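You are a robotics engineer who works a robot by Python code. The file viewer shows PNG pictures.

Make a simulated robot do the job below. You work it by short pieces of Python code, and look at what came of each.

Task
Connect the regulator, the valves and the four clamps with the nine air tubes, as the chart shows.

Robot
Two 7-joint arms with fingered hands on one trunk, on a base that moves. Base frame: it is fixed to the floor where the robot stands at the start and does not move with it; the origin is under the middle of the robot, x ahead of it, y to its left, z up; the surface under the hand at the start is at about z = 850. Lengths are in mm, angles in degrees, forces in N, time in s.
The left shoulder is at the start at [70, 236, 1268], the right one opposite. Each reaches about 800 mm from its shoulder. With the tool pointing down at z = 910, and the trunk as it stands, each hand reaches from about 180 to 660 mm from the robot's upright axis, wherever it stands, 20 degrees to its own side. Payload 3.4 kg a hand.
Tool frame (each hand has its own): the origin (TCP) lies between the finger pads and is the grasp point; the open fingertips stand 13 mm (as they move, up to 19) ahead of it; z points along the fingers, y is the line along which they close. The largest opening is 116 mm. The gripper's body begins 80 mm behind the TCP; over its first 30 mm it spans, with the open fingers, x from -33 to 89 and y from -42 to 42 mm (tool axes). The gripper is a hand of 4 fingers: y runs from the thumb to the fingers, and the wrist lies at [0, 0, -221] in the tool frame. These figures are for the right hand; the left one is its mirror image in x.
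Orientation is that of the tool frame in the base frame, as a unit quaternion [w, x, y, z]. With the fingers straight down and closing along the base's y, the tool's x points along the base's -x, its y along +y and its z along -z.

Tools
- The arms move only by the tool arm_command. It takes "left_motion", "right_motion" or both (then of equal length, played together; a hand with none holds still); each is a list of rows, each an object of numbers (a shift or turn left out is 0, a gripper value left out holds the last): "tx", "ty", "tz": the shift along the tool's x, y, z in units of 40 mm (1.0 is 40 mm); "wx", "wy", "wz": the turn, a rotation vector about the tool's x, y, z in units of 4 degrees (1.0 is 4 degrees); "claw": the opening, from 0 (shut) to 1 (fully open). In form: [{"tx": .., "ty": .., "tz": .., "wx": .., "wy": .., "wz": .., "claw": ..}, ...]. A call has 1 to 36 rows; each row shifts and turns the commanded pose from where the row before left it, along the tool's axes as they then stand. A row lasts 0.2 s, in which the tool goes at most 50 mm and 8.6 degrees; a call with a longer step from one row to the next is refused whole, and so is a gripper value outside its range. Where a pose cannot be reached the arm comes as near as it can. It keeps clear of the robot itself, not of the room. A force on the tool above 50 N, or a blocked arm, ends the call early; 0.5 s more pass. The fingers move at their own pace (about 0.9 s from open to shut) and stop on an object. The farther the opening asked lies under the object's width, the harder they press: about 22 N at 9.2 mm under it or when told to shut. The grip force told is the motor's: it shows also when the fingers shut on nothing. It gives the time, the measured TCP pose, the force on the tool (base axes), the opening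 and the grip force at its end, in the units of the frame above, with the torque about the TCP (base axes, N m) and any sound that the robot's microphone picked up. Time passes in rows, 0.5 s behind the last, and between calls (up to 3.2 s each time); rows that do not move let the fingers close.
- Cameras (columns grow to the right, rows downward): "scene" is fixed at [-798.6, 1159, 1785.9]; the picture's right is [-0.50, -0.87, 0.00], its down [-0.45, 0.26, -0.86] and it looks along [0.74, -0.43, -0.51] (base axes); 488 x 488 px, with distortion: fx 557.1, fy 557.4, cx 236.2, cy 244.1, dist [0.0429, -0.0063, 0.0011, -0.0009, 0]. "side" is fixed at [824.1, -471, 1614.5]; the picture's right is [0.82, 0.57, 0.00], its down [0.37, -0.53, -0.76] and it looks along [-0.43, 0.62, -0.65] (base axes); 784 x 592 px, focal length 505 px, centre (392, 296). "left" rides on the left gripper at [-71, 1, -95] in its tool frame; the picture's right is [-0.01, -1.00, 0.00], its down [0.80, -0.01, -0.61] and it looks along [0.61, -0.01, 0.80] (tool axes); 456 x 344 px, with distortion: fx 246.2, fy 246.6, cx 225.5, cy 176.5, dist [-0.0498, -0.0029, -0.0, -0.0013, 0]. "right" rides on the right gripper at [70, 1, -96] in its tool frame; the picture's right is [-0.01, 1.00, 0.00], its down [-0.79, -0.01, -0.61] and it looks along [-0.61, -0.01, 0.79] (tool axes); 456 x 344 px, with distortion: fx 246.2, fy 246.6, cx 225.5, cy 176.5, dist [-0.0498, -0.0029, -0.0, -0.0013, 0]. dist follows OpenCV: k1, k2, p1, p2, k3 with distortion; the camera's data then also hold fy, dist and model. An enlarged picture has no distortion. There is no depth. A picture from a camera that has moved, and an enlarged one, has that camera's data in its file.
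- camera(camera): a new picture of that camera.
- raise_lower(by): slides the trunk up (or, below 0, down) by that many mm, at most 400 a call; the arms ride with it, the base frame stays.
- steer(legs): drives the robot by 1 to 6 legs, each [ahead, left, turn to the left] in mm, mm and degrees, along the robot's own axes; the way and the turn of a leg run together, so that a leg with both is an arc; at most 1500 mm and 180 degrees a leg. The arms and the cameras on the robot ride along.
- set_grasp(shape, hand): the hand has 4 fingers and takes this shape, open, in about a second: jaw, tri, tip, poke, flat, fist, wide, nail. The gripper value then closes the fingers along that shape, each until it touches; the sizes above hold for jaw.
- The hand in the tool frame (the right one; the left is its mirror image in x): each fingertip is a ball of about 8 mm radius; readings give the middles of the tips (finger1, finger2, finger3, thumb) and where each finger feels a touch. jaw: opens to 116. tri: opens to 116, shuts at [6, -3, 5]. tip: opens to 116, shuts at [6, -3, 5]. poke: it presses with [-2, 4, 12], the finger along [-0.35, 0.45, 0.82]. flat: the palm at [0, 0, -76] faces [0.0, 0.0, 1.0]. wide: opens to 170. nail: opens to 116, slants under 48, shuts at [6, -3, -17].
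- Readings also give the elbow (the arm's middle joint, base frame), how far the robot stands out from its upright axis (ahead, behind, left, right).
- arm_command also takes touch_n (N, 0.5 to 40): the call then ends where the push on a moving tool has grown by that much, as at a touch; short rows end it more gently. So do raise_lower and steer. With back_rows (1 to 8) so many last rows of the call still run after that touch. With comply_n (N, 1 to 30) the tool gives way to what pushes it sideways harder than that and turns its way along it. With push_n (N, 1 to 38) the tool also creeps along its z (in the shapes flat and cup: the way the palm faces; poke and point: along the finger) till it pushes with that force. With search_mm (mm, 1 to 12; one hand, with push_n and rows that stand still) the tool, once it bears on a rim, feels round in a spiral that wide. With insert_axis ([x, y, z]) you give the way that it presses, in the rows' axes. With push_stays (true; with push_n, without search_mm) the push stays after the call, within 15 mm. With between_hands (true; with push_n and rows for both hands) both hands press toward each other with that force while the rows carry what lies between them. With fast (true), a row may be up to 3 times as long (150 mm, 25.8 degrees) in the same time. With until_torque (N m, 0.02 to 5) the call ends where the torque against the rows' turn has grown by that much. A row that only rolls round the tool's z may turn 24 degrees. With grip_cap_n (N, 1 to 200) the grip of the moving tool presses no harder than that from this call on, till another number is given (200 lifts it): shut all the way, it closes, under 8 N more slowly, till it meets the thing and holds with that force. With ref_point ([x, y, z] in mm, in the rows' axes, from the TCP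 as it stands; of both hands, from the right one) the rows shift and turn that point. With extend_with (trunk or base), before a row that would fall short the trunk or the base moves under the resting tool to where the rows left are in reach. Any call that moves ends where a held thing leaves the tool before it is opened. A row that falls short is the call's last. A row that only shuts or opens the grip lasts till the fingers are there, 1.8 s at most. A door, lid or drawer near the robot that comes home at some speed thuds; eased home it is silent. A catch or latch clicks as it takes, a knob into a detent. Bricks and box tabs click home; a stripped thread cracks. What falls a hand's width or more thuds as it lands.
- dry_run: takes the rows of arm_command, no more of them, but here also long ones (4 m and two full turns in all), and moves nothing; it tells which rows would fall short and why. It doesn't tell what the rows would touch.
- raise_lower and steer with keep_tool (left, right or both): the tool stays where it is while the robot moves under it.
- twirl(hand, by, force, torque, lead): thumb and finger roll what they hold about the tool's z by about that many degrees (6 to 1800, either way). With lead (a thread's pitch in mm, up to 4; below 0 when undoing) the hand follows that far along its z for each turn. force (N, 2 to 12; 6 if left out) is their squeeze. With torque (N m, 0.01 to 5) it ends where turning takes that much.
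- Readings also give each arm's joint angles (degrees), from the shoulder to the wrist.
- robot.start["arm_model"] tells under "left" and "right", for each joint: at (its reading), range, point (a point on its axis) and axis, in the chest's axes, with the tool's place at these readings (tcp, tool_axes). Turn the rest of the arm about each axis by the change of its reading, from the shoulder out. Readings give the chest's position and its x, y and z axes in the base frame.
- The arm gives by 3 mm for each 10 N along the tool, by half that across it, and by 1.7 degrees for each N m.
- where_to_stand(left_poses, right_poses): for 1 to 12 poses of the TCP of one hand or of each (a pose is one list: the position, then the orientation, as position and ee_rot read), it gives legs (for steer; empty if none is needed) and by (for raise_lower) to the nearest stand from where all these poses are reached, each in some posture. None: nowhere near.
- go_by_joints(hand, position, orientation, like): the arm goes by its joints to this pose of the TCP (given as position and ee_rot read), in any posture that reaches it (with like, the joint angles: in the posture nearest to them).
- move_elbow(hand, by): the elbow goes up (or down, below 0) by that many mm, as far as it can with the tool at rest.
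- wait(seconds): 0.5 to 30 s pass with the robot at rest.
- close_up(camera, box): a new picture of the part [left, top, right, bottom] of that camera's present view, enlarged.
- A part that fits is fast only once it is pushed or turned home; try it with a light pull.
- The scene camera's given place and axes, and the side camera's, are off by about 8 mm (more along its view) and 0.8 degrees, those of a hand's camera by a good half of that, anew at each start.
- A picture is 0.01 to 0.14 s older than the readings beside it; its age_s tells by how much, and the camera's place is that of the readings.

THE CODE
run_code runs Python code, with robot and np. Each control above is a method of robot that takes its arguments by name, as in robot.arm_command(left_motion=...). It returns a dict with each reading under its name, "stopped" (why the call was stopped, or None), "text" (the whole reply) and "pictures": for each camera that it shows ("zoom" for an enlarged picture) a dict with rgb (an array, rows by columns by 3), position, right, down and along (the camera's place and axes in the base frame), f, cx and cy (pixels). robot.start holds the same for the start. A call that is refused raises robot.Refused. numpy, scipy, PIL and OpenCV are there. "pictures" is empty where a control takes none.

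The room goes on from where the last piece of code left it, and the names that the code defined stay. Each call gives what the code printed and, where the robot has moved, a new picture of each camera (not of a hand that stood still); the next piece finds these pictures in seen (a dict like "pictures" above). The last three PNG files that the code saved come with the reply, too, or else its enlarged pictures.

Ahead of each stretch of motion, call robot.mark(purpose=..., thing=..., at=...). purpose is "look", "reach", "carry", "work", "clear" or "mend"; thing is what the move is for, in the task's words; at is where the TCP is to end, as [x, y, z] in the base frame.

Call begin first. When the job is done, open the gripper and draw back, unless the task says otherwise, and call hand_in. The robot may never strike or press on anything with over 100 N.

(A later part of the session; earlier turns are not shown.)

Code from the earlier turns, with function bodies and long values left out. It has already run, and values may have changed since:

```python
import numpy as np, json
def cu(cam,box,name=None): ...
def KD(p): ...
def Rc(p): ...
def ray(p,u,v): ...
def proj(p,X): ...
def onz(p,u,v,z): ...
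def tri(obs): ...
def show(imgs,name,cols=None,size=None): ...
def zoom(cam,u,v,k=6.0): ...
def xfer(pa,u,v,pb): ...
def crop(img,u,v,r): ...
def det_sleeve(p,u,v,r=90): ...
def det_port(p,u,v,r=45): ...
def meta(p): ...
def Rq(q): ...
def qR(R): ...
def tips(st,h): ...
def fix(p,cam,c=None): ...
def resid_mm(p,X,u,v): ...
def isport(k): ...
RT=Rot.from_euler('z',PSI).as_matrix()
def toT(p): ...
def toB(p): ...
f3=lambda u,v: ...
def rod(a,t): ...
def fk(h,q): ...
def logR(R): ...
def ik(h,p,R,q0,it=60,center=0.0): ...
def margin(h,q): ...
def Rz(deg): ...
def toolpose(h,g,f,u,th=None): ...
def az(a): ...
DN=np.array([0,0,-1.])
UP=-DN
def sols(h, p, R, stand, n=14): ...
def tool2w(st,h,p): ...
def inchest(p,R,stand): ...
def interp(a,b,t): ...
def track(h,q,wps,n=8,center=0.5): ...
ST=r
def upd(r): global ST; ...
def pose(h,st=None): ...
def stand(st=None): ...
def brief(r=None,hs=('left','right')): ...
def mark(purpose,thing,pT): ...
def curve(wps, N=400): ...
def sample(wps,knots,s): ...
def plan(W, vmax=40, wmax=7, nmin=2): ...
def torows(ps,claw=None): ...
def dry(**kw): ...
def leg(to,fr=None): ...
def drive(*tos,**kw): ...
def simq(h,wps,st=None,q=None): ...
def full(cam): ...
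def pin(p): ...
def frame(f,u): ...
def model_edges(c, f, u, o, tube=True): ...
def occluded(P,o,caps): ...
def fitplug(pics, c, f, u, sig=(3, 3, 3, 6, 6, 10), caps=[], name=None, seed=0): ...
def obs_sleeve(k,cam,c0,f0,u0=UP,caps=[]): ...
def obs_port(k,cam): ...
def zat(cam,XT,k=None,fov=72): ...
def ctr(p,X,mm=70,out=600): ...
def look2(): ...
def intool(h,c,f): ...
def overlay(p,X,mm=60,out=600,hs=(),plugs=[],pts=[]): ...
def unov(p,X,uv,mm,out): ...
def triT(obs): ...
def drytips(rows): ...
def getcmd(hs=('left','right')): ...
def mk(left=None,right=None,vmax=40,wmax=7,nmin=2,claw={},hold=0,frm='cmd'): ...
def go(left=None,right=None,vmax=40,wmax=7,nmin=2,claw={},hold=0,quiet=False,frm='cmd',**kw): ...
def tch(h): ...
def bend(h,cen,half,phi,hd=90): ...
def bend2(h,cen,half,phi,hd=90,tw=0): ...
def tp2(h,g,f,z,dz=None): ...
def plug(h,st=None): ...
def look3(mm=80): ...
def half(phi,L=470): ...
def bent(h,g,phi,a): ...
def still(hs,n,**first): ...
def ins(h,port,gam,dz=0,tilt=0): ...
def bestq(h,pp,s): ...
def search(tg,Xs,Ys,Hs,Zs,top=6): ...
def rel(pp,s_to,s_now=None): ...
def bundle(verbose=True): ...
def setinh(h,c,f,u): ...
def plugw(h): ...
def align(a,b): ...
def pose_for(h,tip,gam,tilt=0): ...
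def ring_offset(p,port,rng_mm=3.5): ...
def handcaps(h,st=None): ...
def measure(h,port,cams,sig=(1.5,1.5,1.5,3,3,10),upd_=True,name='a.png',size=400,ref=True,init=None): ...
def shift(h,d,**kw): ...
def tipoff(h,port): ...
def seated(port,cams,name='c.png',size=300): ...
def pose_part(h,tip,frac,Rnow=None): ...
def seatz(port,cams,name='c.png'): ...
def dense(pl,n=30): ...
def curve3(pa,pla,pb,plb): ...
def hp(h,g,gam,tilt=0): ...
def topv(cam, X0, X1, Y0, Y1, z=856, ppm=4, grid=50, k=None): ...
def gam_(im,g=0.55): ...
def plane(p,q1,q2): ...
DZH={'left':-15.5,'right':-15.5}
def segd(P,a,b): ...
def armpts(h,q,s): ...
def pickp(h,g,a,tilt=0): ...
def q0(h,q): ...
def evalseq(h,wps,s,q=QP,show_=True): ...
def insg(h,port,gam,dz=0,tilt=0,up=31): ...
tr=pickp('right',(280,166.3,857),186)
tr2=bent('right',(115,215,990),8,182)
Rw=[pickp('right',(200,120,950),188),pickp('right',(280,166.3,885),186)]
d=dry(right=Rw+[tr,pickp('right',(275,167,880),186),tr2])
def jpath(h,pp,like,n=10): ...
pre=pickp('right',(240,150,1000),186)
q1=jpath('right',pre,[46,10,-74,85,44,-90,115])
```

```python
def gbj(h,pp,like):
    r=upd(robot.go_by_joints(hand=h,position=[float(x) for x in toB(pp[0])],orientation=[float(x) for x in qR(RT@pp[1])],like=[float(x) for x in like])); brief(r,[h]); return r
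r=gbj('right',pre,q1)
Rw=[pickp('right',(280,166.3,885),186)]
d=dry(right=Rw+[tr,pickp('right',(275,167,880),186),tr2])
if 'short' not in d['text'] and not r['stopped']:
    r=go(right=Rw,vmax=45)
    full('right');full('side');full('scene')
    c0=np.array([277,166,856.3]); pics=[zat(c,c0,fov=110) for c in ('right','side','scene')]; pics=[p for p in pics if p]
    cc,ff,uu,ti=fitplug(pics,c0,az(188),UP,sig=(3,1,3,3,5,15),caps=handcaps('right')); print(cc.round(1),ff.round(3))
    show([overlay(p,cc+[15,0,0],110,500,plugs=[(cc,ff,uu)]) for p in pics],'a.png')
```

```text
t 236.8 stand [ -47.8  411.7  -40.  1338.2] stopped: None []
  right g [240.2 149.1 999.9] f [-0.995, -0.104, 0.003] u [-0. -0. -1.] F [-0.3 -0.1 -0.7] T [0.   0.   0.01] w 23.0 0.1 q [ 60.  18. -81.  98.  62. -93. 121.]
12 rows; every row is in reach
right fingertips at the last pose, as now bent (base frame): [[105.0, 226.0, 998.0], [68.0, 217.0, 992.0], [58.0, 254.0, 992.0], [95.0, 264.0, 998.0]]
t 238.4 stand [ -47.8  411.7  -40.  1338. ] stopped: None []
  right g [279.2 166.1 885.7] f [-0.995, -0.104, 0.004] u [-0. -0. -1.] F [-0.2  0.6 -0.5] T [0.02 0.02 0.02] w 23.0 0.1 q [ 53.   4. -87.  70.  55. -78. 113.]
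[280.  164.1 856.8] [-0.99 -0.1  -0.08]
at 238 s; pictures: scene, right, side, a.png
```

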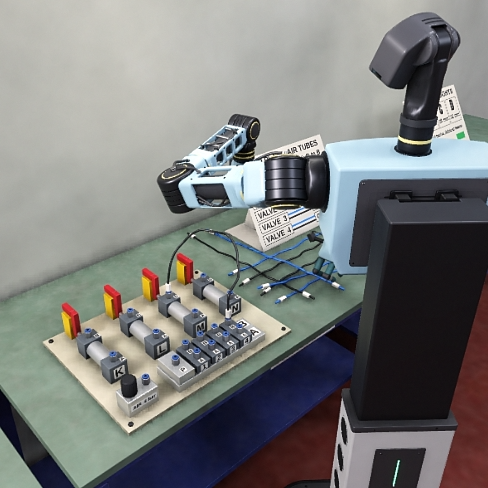

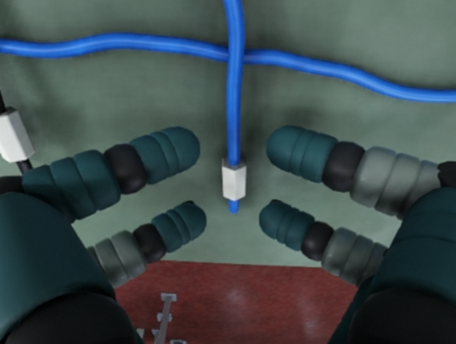

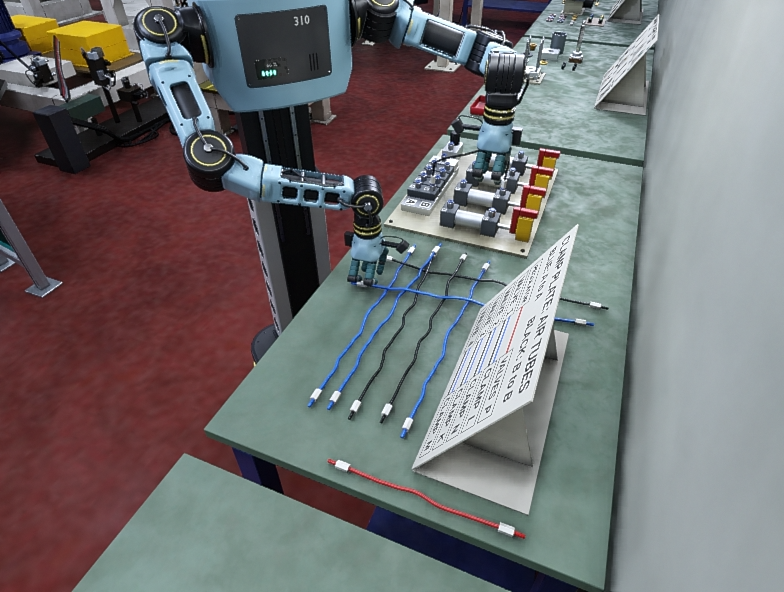

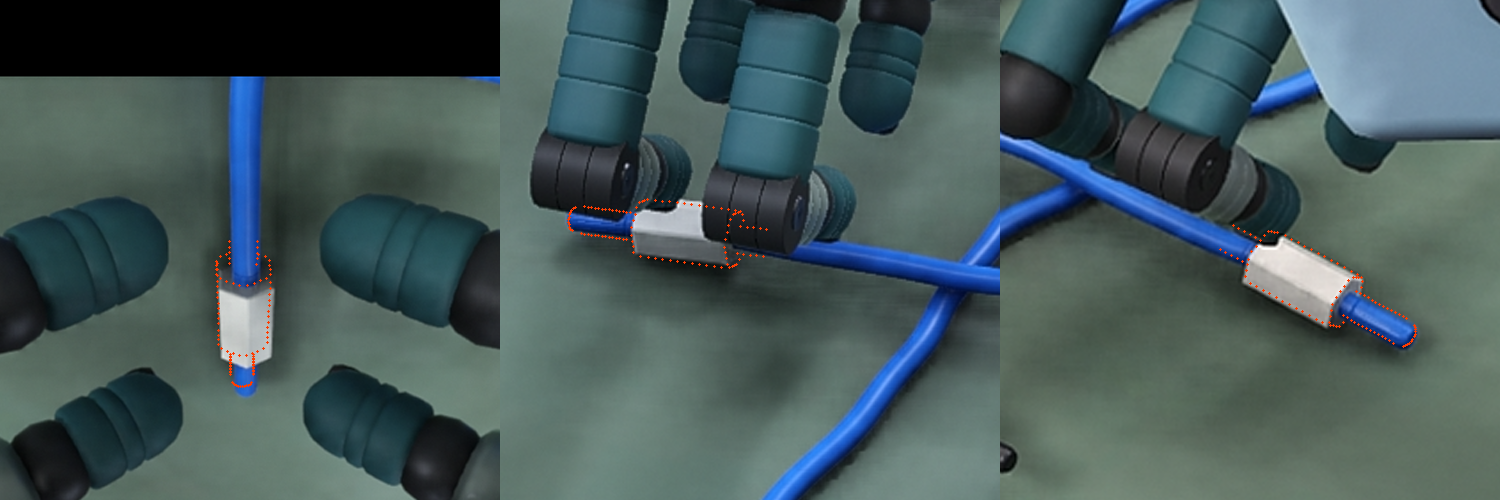

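```python
def findend(h,c0,a,zc=856.3,sig=(4,.3,4,2,6,15),name=None):
    full(h); c0=np.array([c0[0],c0[1],zc]); p=zat(h,c0-az(a)*15,fov=130); caps=handcaps(h)
    cc,ff,uu,ti=fitplug([p],c0,az(a),UP,sig=sig,caps=caps); cc,ff,uu,ti=fitplug([p],cc,ff,uu,sig=np.array(sig)*.5,caps=caps,seed=1)
    print(h,'sleeve',cc.round(1),'az',round(np.degrees(np.arctan2(ff[1],ff[0])),1),'fz',ff[2].round(2))
    return cc,ff,uu,p
cc,ff,uu,p=findend('right',(277,164.5),188)
ga=cc-az(186)*3
show([overlay(p,cc+[15,0,0],110,600,plugs=[(cc,ff,uu)],pts=[ga,ga-az(186)*38+[0,0,2]])],'a.png')
```

```text
right sleeve [276.4 163.  856.4] az -173.7 fz -0.06
at 238 s; pictures: a.png
```

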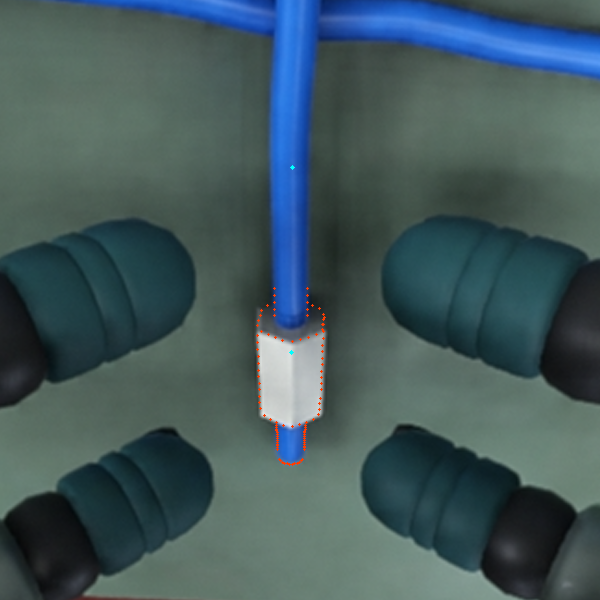

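```python
def cmd_err(h):
    C=getcmd([h])[h]; return C[0]-pose(h)[0]
def down_shut(T,push=4,zpre=861.5,zlo=852):
    # T: {hand:(gxy,az)}
    E={h:cmd_err(h)*[1,1,0] for h in T}
    r=go(**{h:[pickp(h,np.array([g[0],g[1],zpre])+E[h],a)] for h,(g,a) in T.items()},vmax=20,quiet=True)
    for h,(g,a) in T.items():
        r=go(**{h:[pickp(h,np.array([g[0],g[1],zlo])+E[h],a)]},vmax=1.6,touch_n=3)
    r=upd(robot.arm_command(**still(list(T),4,claw=0.0),push_n=push)); brief(r,list(T)); return r
r=down_shut({'right':(ga,186)})
r=shift('right',(-3,0,28),vmax=8)
full('right');full('side')
g,f,u=plug('right'); show([overlay(zat(c,g,fov=110),g-f*12,110,500) for c in ('right','side','scene')],'a.png')
```

```text
t 241.4 stand [ -47.8  411.7  -40.  1338. ] stopped: stopped in row 7 (right hand): the force on the tool changed by as much as was asked; the commanded pose now lies on the row's line, as far along as the tool got ["stopped in row 7 (right hand): the force on the tool changed by as much as was asked; the commanded pose now lies on the row's line, as far along as the tool got"]
  right g [280.1 164.4 858.2] f [-0.995, -0.104, 0.004] u [-0. -0. -1.] F [ 0.  -0.3 -0.2] T [-0.04 -0.    0.02] w 23.0 0.0 q [ 51.   2. -88.  64.  54. -74. 110.]
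t 243.3 stand [ -47.8  411.7  -40.  1339.2] stopped: None ['right_touch: [-, [-17.8, 6.2, -14.2], [-19.3, -6.0, -15.0], [18.8, -6.7, -8.0]]']
  right g [279.9 164.5 858.3] f [-0.995, -0.104, 0.002] u [-0. -0. -1.] F [0.6 0.7 3.4] T [ 0.02  0.02 -0.01] w 3.3 5.1 q [ 51.   2. -88.  64.  54. -74. 110.]
t 245.1 stand [ -47.8  411.7  -40.  1339.2] stopped: None ['right_touch: [-, [-21.8, 6.5, -13.2], [-20.6, -6.6, -14.0], -]']
  right g [277.  164.4 884.2] f [-0.995, -0.104, 0.003] u [-0. -0. -1.] F [-0.6 -0.2 -1.5] T [ 0.01 -0.   -0.01] w 2.4 15.0 q [ 52.   5. -87.  71.  54. -78. 113.]
at 245 s; pictures: scene, right, side, a.png
```

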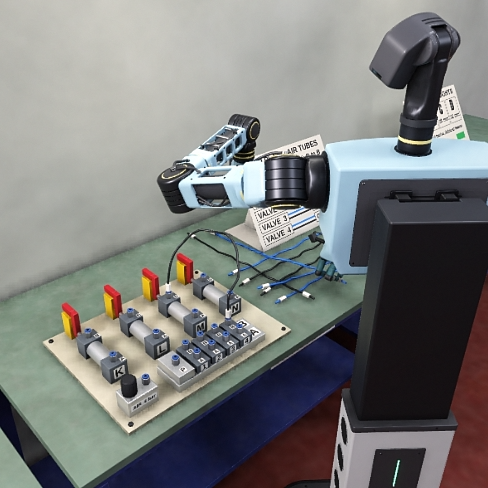

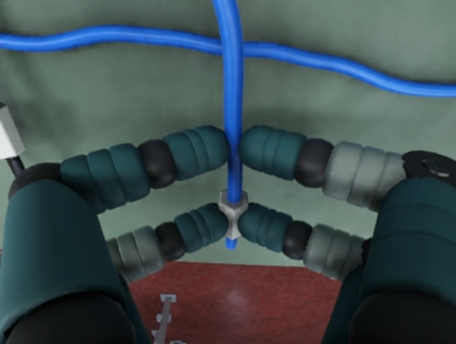

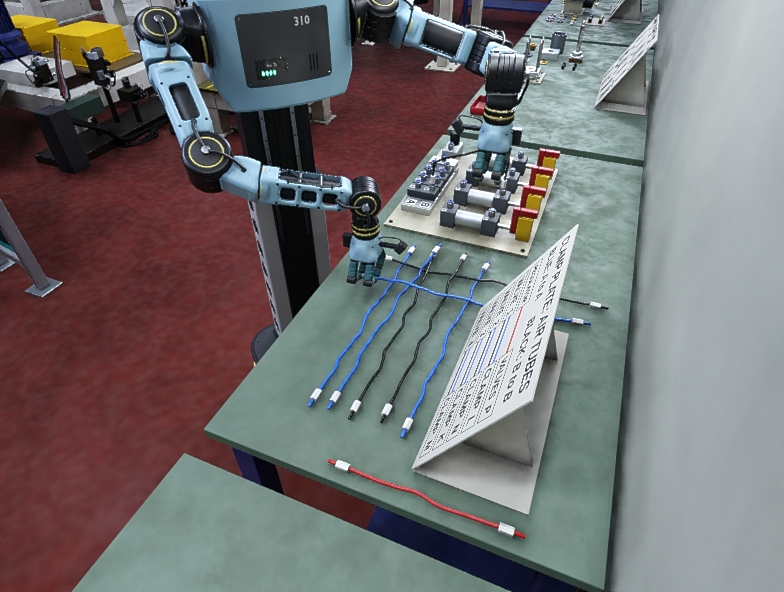

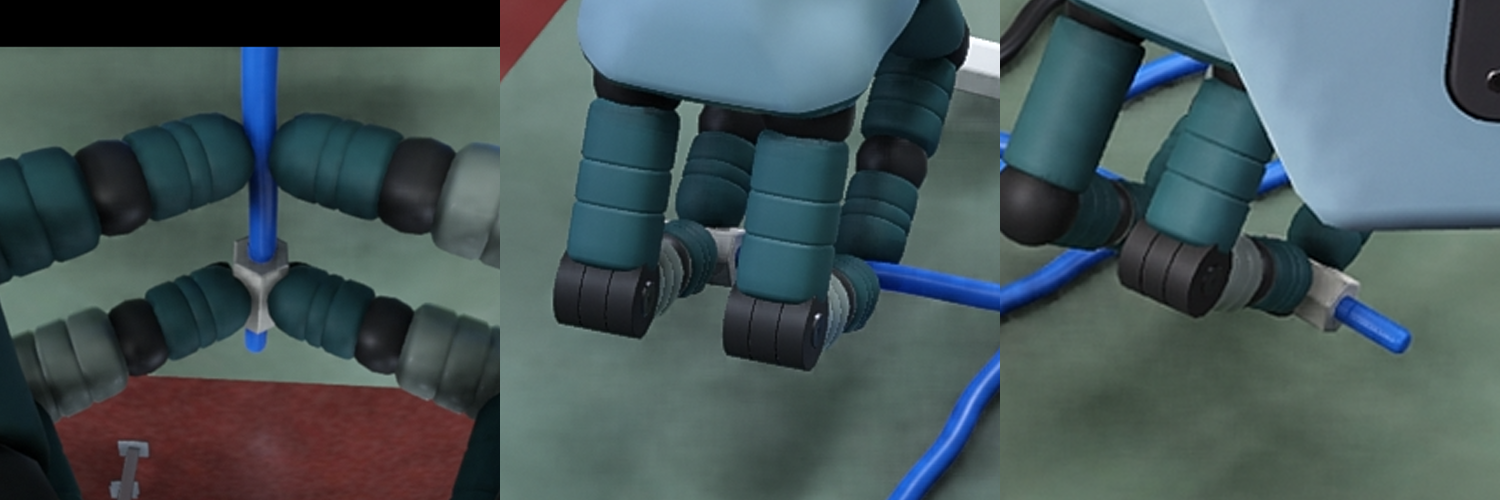

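```python
def inhand(h,cams,back=3,sig=(4,3,2,8,5,20),name='a.png',size=450):
    g,f,u=plug(h); c0=g+f*back; pics=[]
    for cam in cams:
        if cam in('left','right'): full(cam)
        p=zat(cam,c0,fov=90)
        if p: pics.append(p)
    caps=handcaps('left')+handcaps('right')
    cc,ff,uu,ti=fitplug(pics,c0,f,u,sig=sig,caps=caps); cc,ff,uu,ti=fitplug(pics,cc,ff,uu,sig=np.array(sig)*.5,caps=caps,seed=1)
    setinh(h,cc,ff,uu); print(h,'in hand',[x.round(2) for x in intool(h,cc,ff)])
    t=[overlay(p,cc,90,size,plugs=[(cc,ff,uu)]) for p in pics]
    if name: show(t,name)
    return t
inhand('right',('right','side','scene'))
print(ST['right_fingertips'])
```

```text
right in hand [array([-20.33,   1.8 , -12.14]), array([-1.  , -0.04,  0.09])]
[[19.1, 8.3, -16.6], [-19.2, 9.9, -18.3], [-19.5, -10.1, -18.6], [18.9, -8.5, -16.8]]
at 245 s; pictures: a.png
```

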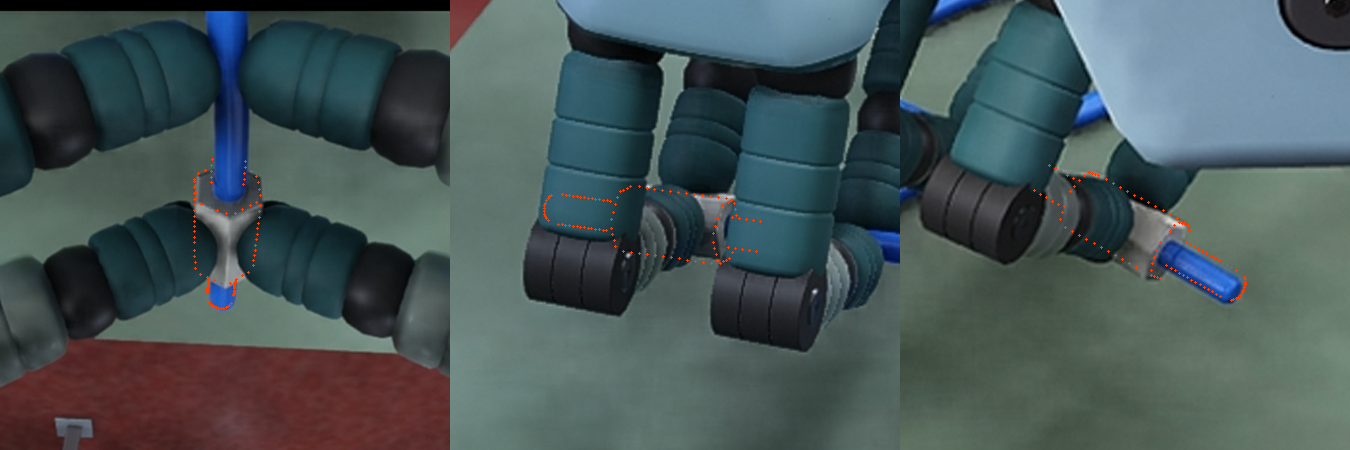

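```python
mark('carry','blue air tube (draw it out from beside the chart)',tr2[0])
Rw=[pickp('right',(245,178,935),185),bent('right',(125,215,990),5,181)]
Lw=[pickp('left',(535,290,1030),2),pickp('left',(540,235,925),0)]
d=dry(left=Lw,right=Rw)
if 'short' not in d['text']:
    r=go(left=Lw,right=Rw,vmax=20)
    full('left'); show([topv('left',440,680,130,340,ppm=3,grid=20),topv('side',440,680,130,340,ppm=3,grid=20)],'a.png')
```

```text
8 rows; every row is in reach
left fingertips at the last pose, as now bent (base frame): [[441.0, 322.0, 926.0], [478.0, 330.0, 926.0], [469.0, 369.0, 926.0], [432.0, 359.0, 927.0]]
right fingertips at the last pose, as now bent (base frame): [[112.0, 238.0, 994.0], [76.0, 228.0, 993.0], [71.0, 247.0, 993.0], [108.0, 255.0, 994.0]]
t 248.6 stand [ -47.8  411.7  -40.  1338.6] stopped: None ['right_touch: [-, [-20.3, 5.2, -13.0], [-20.8, -5.0, -13.7], -]']
  left g [541.4 235.9 924.2] f [1.0, -0.003, 0.0] u [ 0.  0. -1.] F [ 0.5 -0.1  0.3] T [-0.02  0.01 -0.03] w 23.6 0.1 q [ 51.  30. -62.  65.  58. -81. -22.]
  right g [125.4 214.8 988.7] f [-0.996, -0.021, -0.084] u [ 0.08 -0.   -1.  ] F [ 0.3  0.5 -1. ] T [-0.02  0.   -0.03] w 1.8 22.1 q [ 49.  28. -87. 128.  47. -95. 144.]
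at 249 s; pictures: scene, right, left, side, a.png
```

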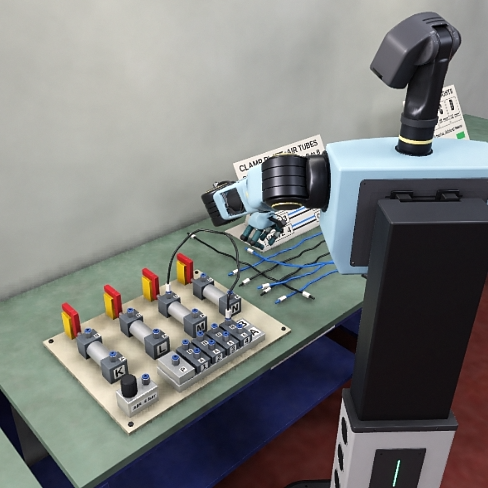

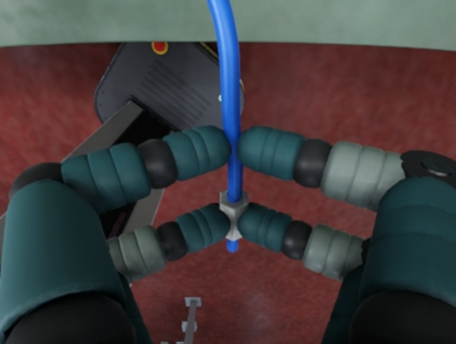

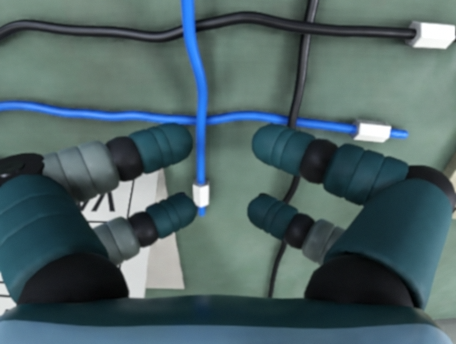

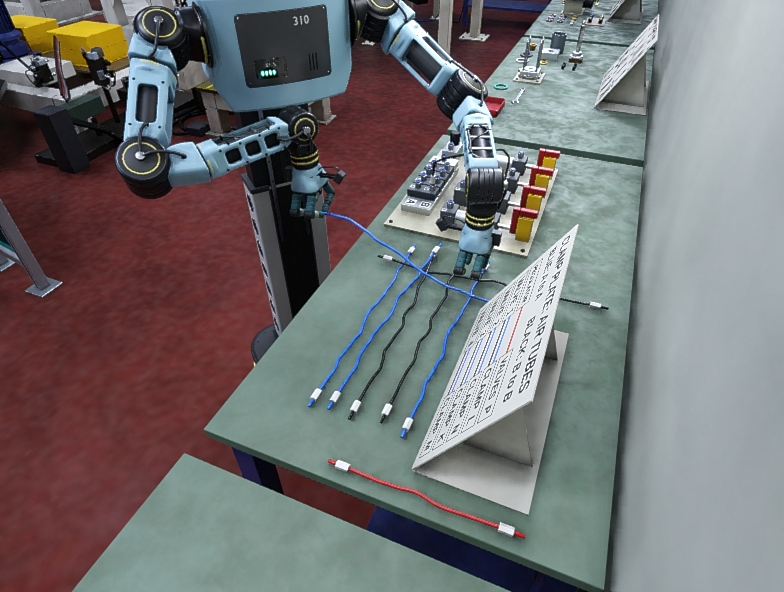

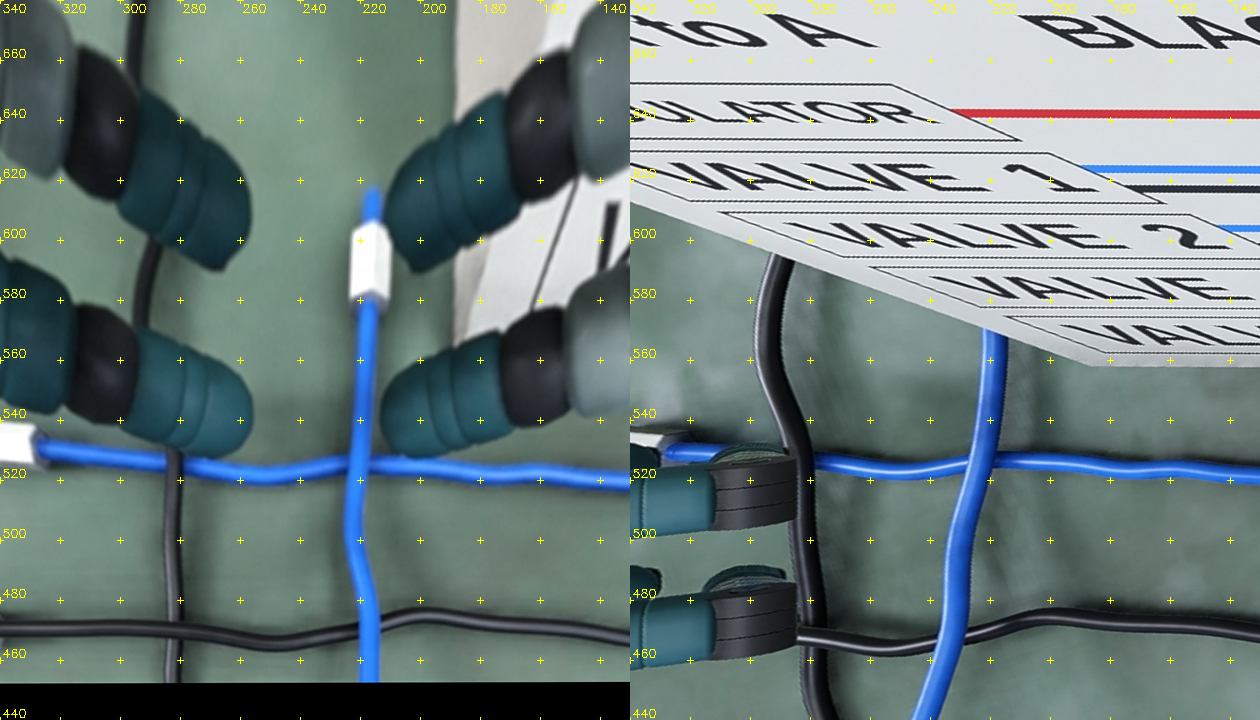

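```python
Rw=[bent('right',(87,215,962),3,181)]; Lw=[pickp('left',(541,218,890),0)]
d=dry(left=Lw,right=Rw)
if 'short' not in d['text']:
    r=go(left=Lw,right=Rw,vmax=14)
    cc,ff,uu,p=findend('left',(563,217),-3,zc=856.5)
    full('right'); g,f,u=plug('right')
    show([overlay(p,cc-[25,0,0],130,600,plugs=[(cc,ff,uu)]),topv('side',470,590,160,280,ppm=5,grid=20),overlay(zat('right',g,fov=90),g,90,600)],'a.png')
```

```text
3 rows; every row is in reach
left fingertips at the last pose, as now bent (base frame): [[446.0, 306.0, 892.0], [483.0, 314.0, 892.0], [474.0, 353.0, 892.0], [437.0, 343.0, 892.0]]
right fingertips at the last pose, as now bent (base frame): [[76.0, 229.0, 966.0], [39.0, 220.0, 966.0], [34.0, 238.0, 966.0], [72.0, 246.0, 966.0]]
t 250.4 stand [ -47.8  411.7  -40.  1338.6] stopped: None ['right_touch: [-, [-19.7, 6.6, -12.9], [-20.7, -5.5, -13.1], -]']
  left g [541.2 217.8 888.7] f [1.0, -0.003, 0.0] u [ 0.  0. -1.] F [ 0.1  0.1 -0.1] T [-0.    0.03  0.03] w 23.6 0.0 q [ 52.  23. -63.  52.  57. -76. -25.]
  right g [ 87.3 215.5 961.7] f [-0.998, -0.021, -0.054] u [ 0.05  0.   -1.  ] F [ 0.   1.  -0.5] T [-0.02  0.02 -0.03] w 1.8 21.5 q [ 46.  33. -92. 131.  42. -92. 145.]
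left sleeve [562.  218.7 856.6] az -2.5 fz -0.09
at 250 s; pictures: scene, right, left, side, a.png
```

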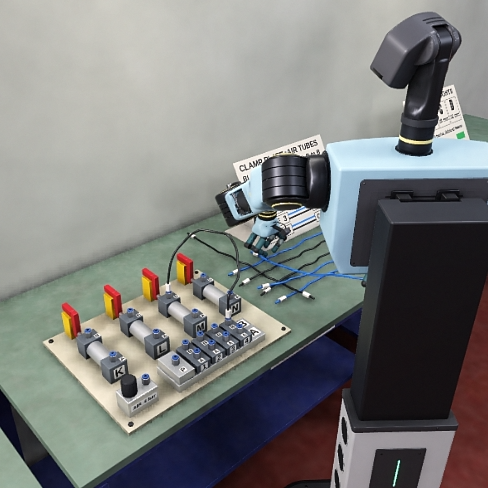

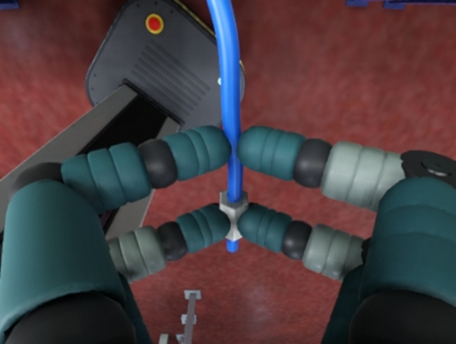

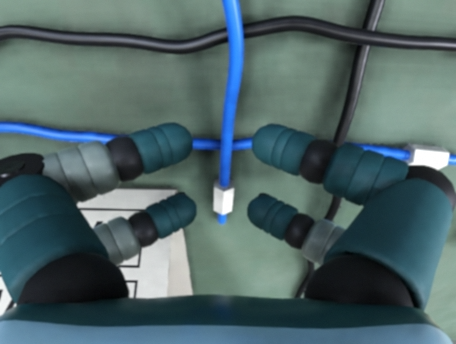

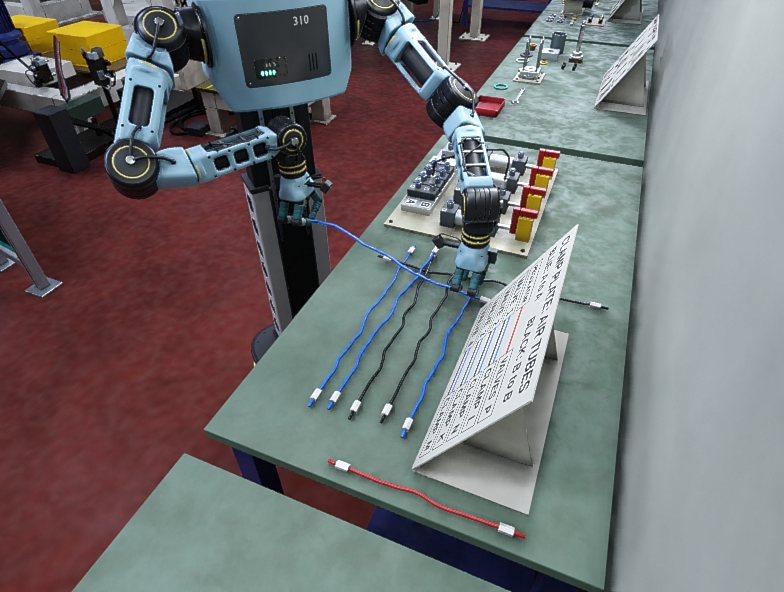

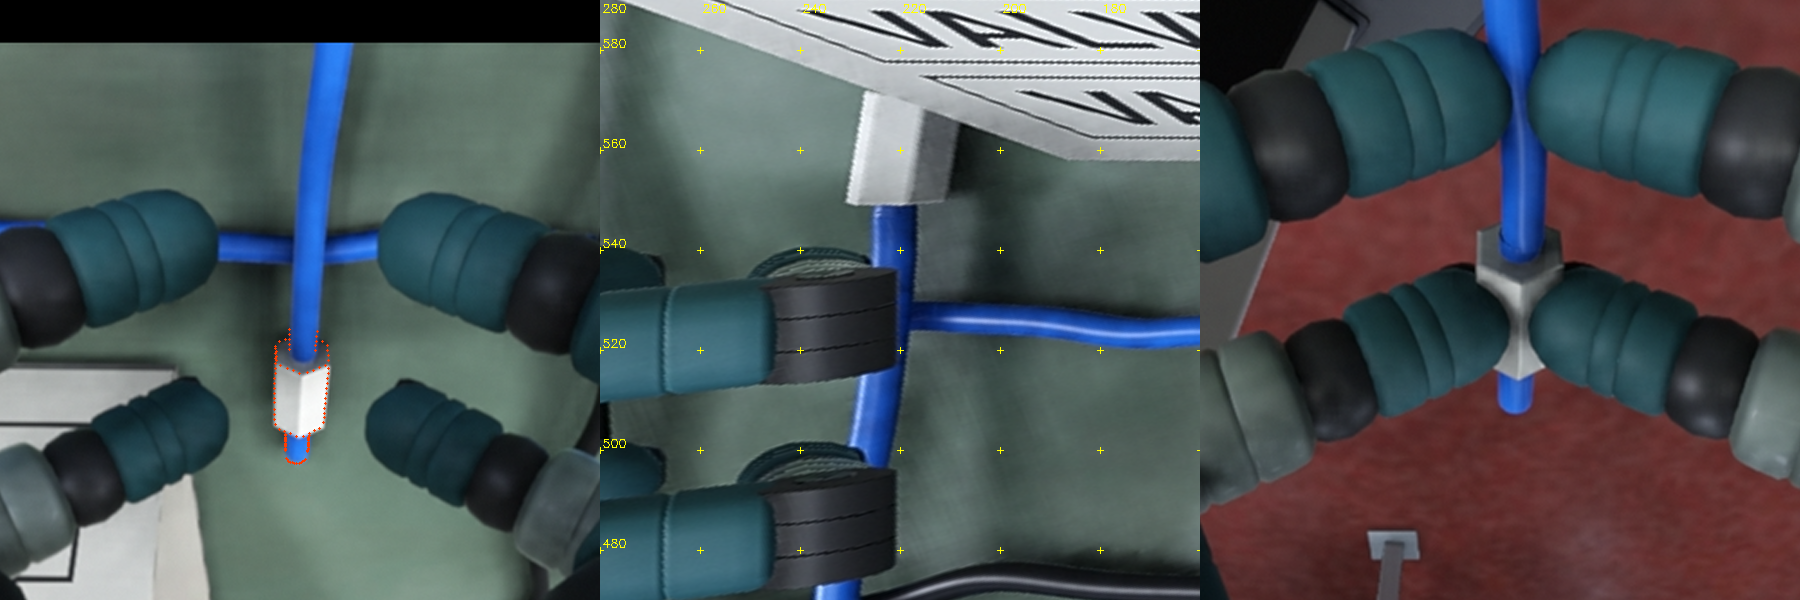

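```python
gb=cc-az(-3)*19; mark('reach','blue air tube (far end)',pickp('left',gb,-3)[0])
r=down_shut({'left':(gb,-3)})
r=shift('left',(-4,0,30),vmax=8)
full('side'); inhand('left',('left','side','scene'),back=19); print(ST['left_fingertips'])
```

```text
t 253.6 stand [ -47.8  411.7  -40.  1338.5] stopped: stopped in row 7 (left hand): the force on the tool changed by as much as was asked; the commanded pose now lies on the row's line, as far along as the tool got ['left_touch: [-, [20.2, 17.2, -7.4], [19.9, -17.6, -8.2], [-15.7, -17.1, -8.0]]', 'right_touch: [-, [-19.8, 6.0, -13.4], [-21.0, -5.1, -12.8], -]', "stopped in row 7 (left hand): the force on the tool changed by as much as was asked; the commanded pose now lies on the row's line, as far along as the tool got"]
  left g [543.9 220.4 857.1] f [0.999, -0.053, -0.002] u [-0.  0. -1.] F [ 0.5 -0.4  1.6] T [-0.   -0.02 -0.01] w 22.9 0.0 q [ 51.  19. -64.  42.  56. -70. -32.]
t 255.5 stand [ -47.8  411.7  -40.  1338.5] stopped: None ['left_touch: [-, [21.3, 4.8, -11.9], [22.9, -3.7, -15.8], [-16.6, -5.4, -7.7]]', 'right_touch: [-, [-19.2, 5.8, -13.0], [-20.4, -4.8, -12.4], -]']
  left g [543.5 220.4 856.8] f [0.999, -0.053, -0.004] u [-0.  0. -1.] F [-0.   0.4  4.1] T [-0.02  0.   -0.01] w 1.6 22.1 q [ 51.  19. -64.  42.  56. -70. -32.]
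t 257.9 stand [ -47.8  411.7  -40.  1338.6] stopped: None ['left_touch: [-, -, [24.6, -4.9, -17.0], -]', 'right_touch: [-, [-19.5, 6.4, -13.1], [-21.4, -4.3, -12.8], -]']
  left g [538.9 221.  885.8] f [0.999, -0.053, -0.004] u [-0.  0. -1.] F [0.6 0.4 0.2] T [ 0.    0.   -0.02] w 1.0 10.0 q [ 51.  24. -63.  53.  56. -76. -28.]
left in hand [array([ 39.01,  -2.25, -14.29]), array([ 0.99, -0.01,  0.11])]
[[-19.0, 10.3, -17.6], [18.9, 9.2, -17.0], [19.5, -8.9, -17.0], [-18.9, -10.1, -17.3]]
at 258 s; pictures: scene, left, side, a.png
```

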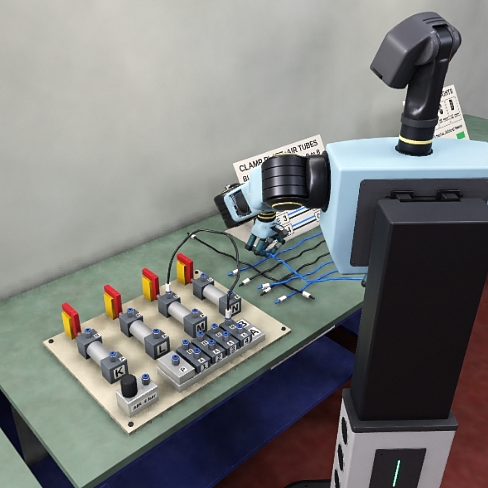

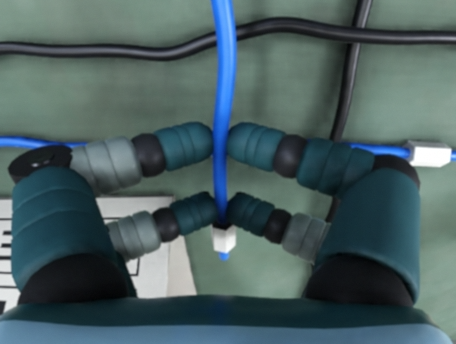

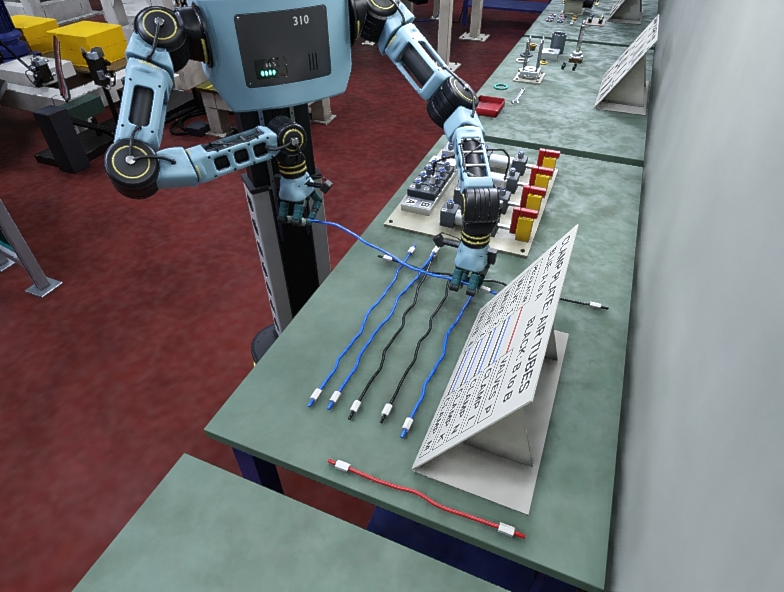

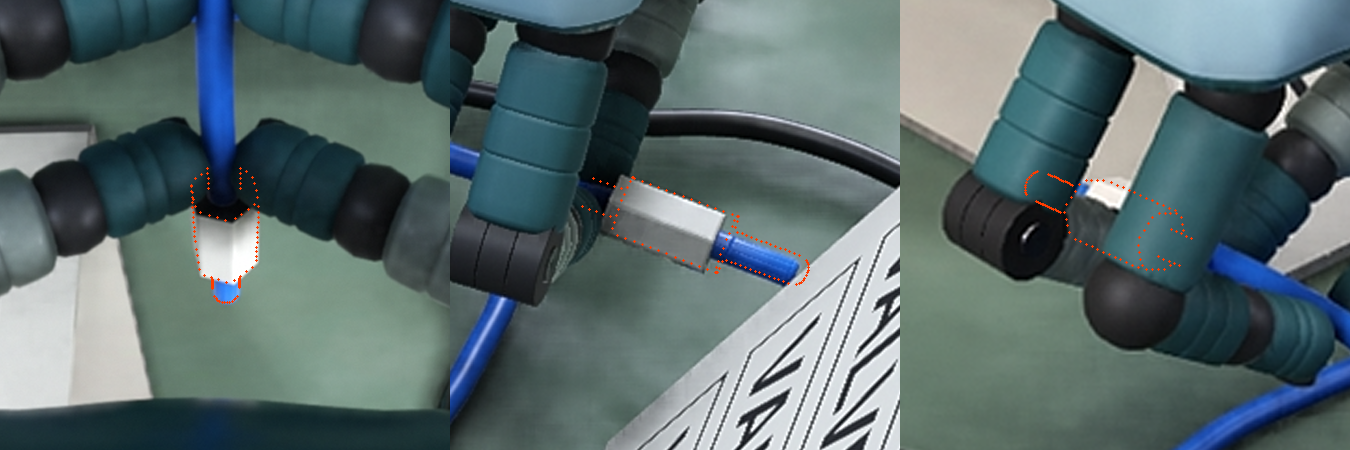

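```python
def bentr(h,g,phi,a,roll):
    a_=az(a); p=np.radians(phi); f=a_*np.cos(p)+DN*np.sin(p); z=DN*np.cos(p)-a_*np.sin(p)
    return tp2(h,np.array(g,float),f,rod(f,np.radians(-roll))@z)
S2=(-150,730,-28)
Lh=hp('left',(389,622,1150),100,5); Rh=hp('right',(225,555,1070),180,5)
print(rel(Lh,S2)[0],rel(Rh,S2)[0])
Lw=[bentr('left',(520,215,1000),25,0,35),bentr('left',(505,205,1090),58,5,63),rel(Lh,S2)]
Rw=[bentr('right',(95,205,1000),25,182,-6),bentr('right',(155,185,1040),58,186,-14),rel(Rh,S2)]
Li=insg('left','MA',100,0,5); Ri=insg('right','A4',180,0,5,15)
d=dry(left=Lw,right=Rw); d=dry(left=Lw+[rel(Li,S2)],right=Rw+[rel(Ri,S2)])
print(simq('left',[pose('left')]+Lw+[rel(Li,S2)])); print(simq('right',[pose('right')]+Rw+[rel(Ri,S2)]))
```

```text
[ 456.31  176.8  1167.58] [ 299.28  158.93 1087.58]
20 rows; right hand would fall short: row 7, 8, 9, 10 (row 7: joint 4 at its end (1 is at the shoulder); short by 8.0 mm and 3.0 degrees; another posture of the arm reaches the last pose; with extend_with the robot looks for a place from which the rows are in reach)
left fingertips at the last pose, as now bent (base frame): [[412.0, 291.0, 1188.0], [411.0, 294.0, 1151.0], [393.0, 291.0, 1151.0], [393.0, 288.0, 1188.0]]
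right fingertips at the last pose, as now bent (base frame): [[241.0, 213.0, 1108.0], [235.0, 213.0, 1071.0], [235.0, 231.0, 1071.0], [240.0, 230.0, 1108.0]]
25 rows; right hand would fall short: row 7, 8, 9, 10 (row 7: joint 4 at its end (1 is at the shoulder); short by 8.0 mm and 3.0 degrees; another posture of the arm reaches the last pose; with extend_with the robot looks for a place from which the rows are in reach)
left fingertips at the last pose, as now bent (base frame): [[412.0, 277.0, 997.0], [411.0, 280.0, 959.0], [393.0, 276.0, 959.0], [394.0, 273.0, 997.0]]
right fingertips at the last pose, as now bent (base frame): [[286.0, 220.0, 978.0], [281.0, 220.0, 940.0], [281.0, 238.0, 940.0], [286.0, 237.0, 978.0]]
(33, [array([ 41.,  40., -42.,  71.,  93., -73., -34.]), array([ 21.,  39., -16.,  83., 113., -63., -15.]), array([  4.,  34.,  -6., 111.,  97., -42.,  34.]), array([  4.,  13.,  -2.,  76., 104., -53.,  -8.])])
(-15, [array([ 21.,  39., -77., 144.,   8., -94., 134.]), array([-16.,  39., -55., 144., -30., -55., 125.]), array([-20.,   9., -39., 122., -37., -19., 121.]), array([-17., -10., -25.,  87., -28.,   9., 102.])])
at 258 s; pictures: scene, side
```

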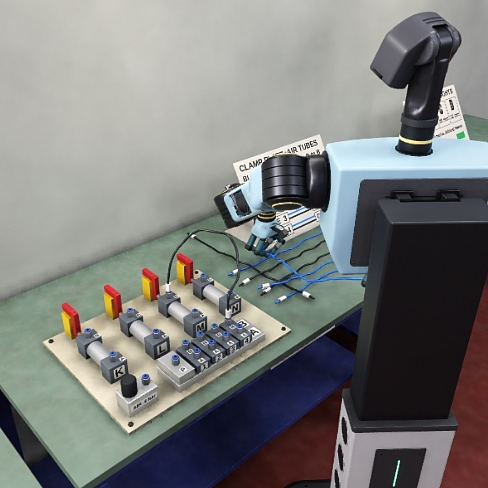

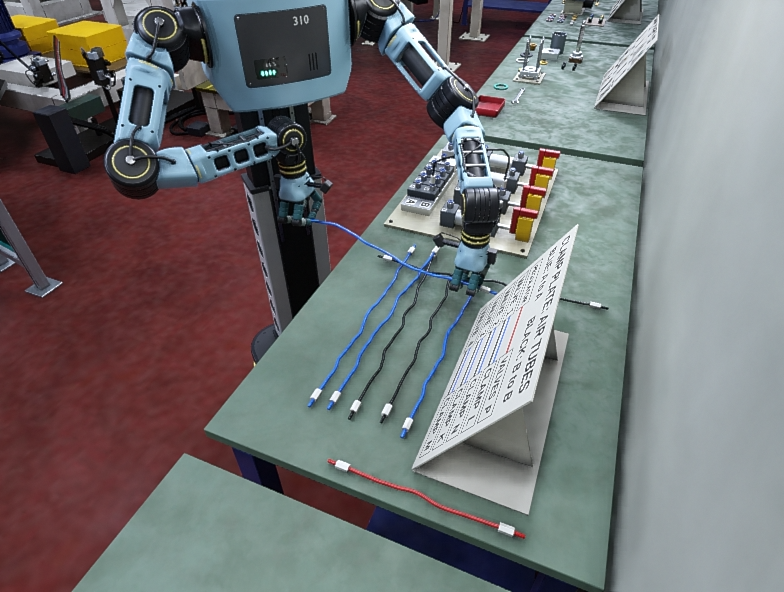

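```python
Lw=[bentr('left',(520,225,1000),25,8,30),bentr('left',(505,215,1090),58,12,56),rel(Lh,S2)]
Rw=[bentr('right',(125,145,985),22,191,-8),bentr('right',(205,125,1025),55,195,-20),rel(Rh,S2)]
d=dry(left=Lw+[rel(Li,S2)],right=Rw+[rel(Ri,S2)])
print(simq('left',[pose('left')]+Lw+[rel(Li,S2)])); print(simq('right',[pose('right')]+Rw+[rel(Ri,S2)]))
rows,P=mk(left=Lw,right=Rw)
gg=lambda h,pp:pp[0]-19*pp[1][:,0]*(1 if h=='right' else -1)+DZH[h]*pp[1][:,2]
print([round(np.linalg.norm(gg('left',a)-gg('right',b))) for a,b in zip(P['left'],P['right'])])
```

```text
25 rows; every row is in reach
left fingertips at the last pose, as now bent (base frame): [[412.0, 276.0, 997.0], [411.0, 279.0, 959.0], [393.0, 276.0, 959.0], [394.0, 273.0, 997.0]]
right fingertips at the last pose, as now bent (base frame): [[286.0, 221.0, 978.0], [281.0, 220.0, 940.0], [281.0, 238.0, 940.0], [286.0, 238.0, 978.0]]
(33, [array([ 41.,  43., -43.,  76.,  90., -71., -23.]), array([ 21.,  42., -17.,  86., 112., -61., -10.]), array([  4.,  36.,  -6., 111.,  98., -41.,  34.]), array([  4.,  13.,  -2.,  76., 105., -53.,  -9.])])
(5, [array([ 35.,  47., -77., 137.,  25., -81., 124.]), array([  8.,  46., -58., 136.,  -9., -54., 125.]), array([-20.,   9., -39., 122., -38., -20., 122.]), array([-17., -10., -25.,  87., -29.,   9., 102.])])
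[458, 454, 447, 438, 430, 421, 413, 404, 395, 384, 372, 358, 344, 328, 312, 292, 269, 244, 220, 203, 194]
at 258 s; pictures: scene, side
```

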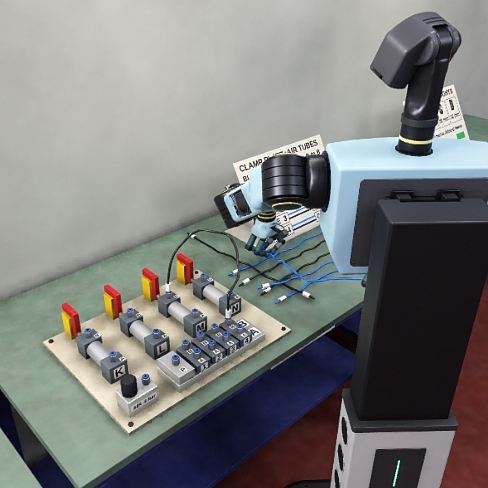

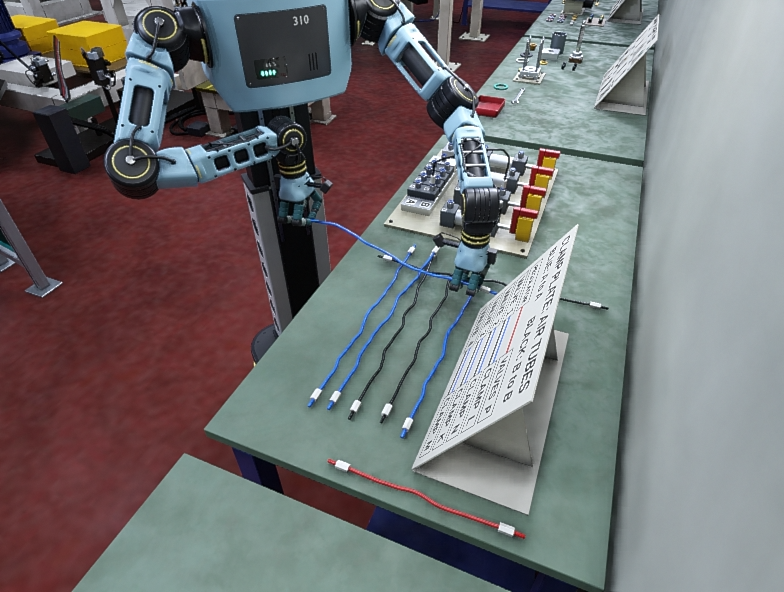

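```python
mark('carry','blue air tube to valve 4 port A and clamp M port A',Li[0])
r=go(left=Lw,right=Rw,vmax=30,wmax=6)
full('side');full('scene')
t=inhand('left',('left','side','scene'),back=19,name=None,size=380)+inhand('right',('right','side','scene'),name=None,size=380); show(t,'a.png',cols=3)
```

```text
t 263.1 stand [ -47.8  411.7  -40.  1339.5] stopped: None ['left_touch: [-, [24.5, 4.0, -16.6], [23.6, -4.6, -14.6], -]', 'right_touch: [-, [-17.7, 5.9, -14.4], [-17.6, -5.1, -13.6], -]']
  left g [ 457.5  194.7 1151.5] f [-0.002, 0.089, -0.996] u [-0.04 -1.   -0.09] F [0.4 0.  0. ] T [ 0.01 -0.   -0.01] w 0.8 9.9 q [  7.  51. -17. 112. 113. -27.  29.]
  right g [ 282.6  162.1 1070. ] f [-0.083, 0.022, -0.996] u [ 0.97 -0.21 -0.09] F [ 0.9  0.4 -0.2] T [-0.03 -0.    0.02] w 1.7 21.8 q [ 13.  33. -69. 124. -54. -47. 168.]
left in hand [array([ 38.55,  -1.96, -15.78]), array([ 0.98, -0.01,  0.17])]
right in hand [array([-19.23,   0.45, -11.65]), array([-0.99, -0.03,  0.1 ])]
at 263 s; pictures: scene, right, left, side, a.png
```

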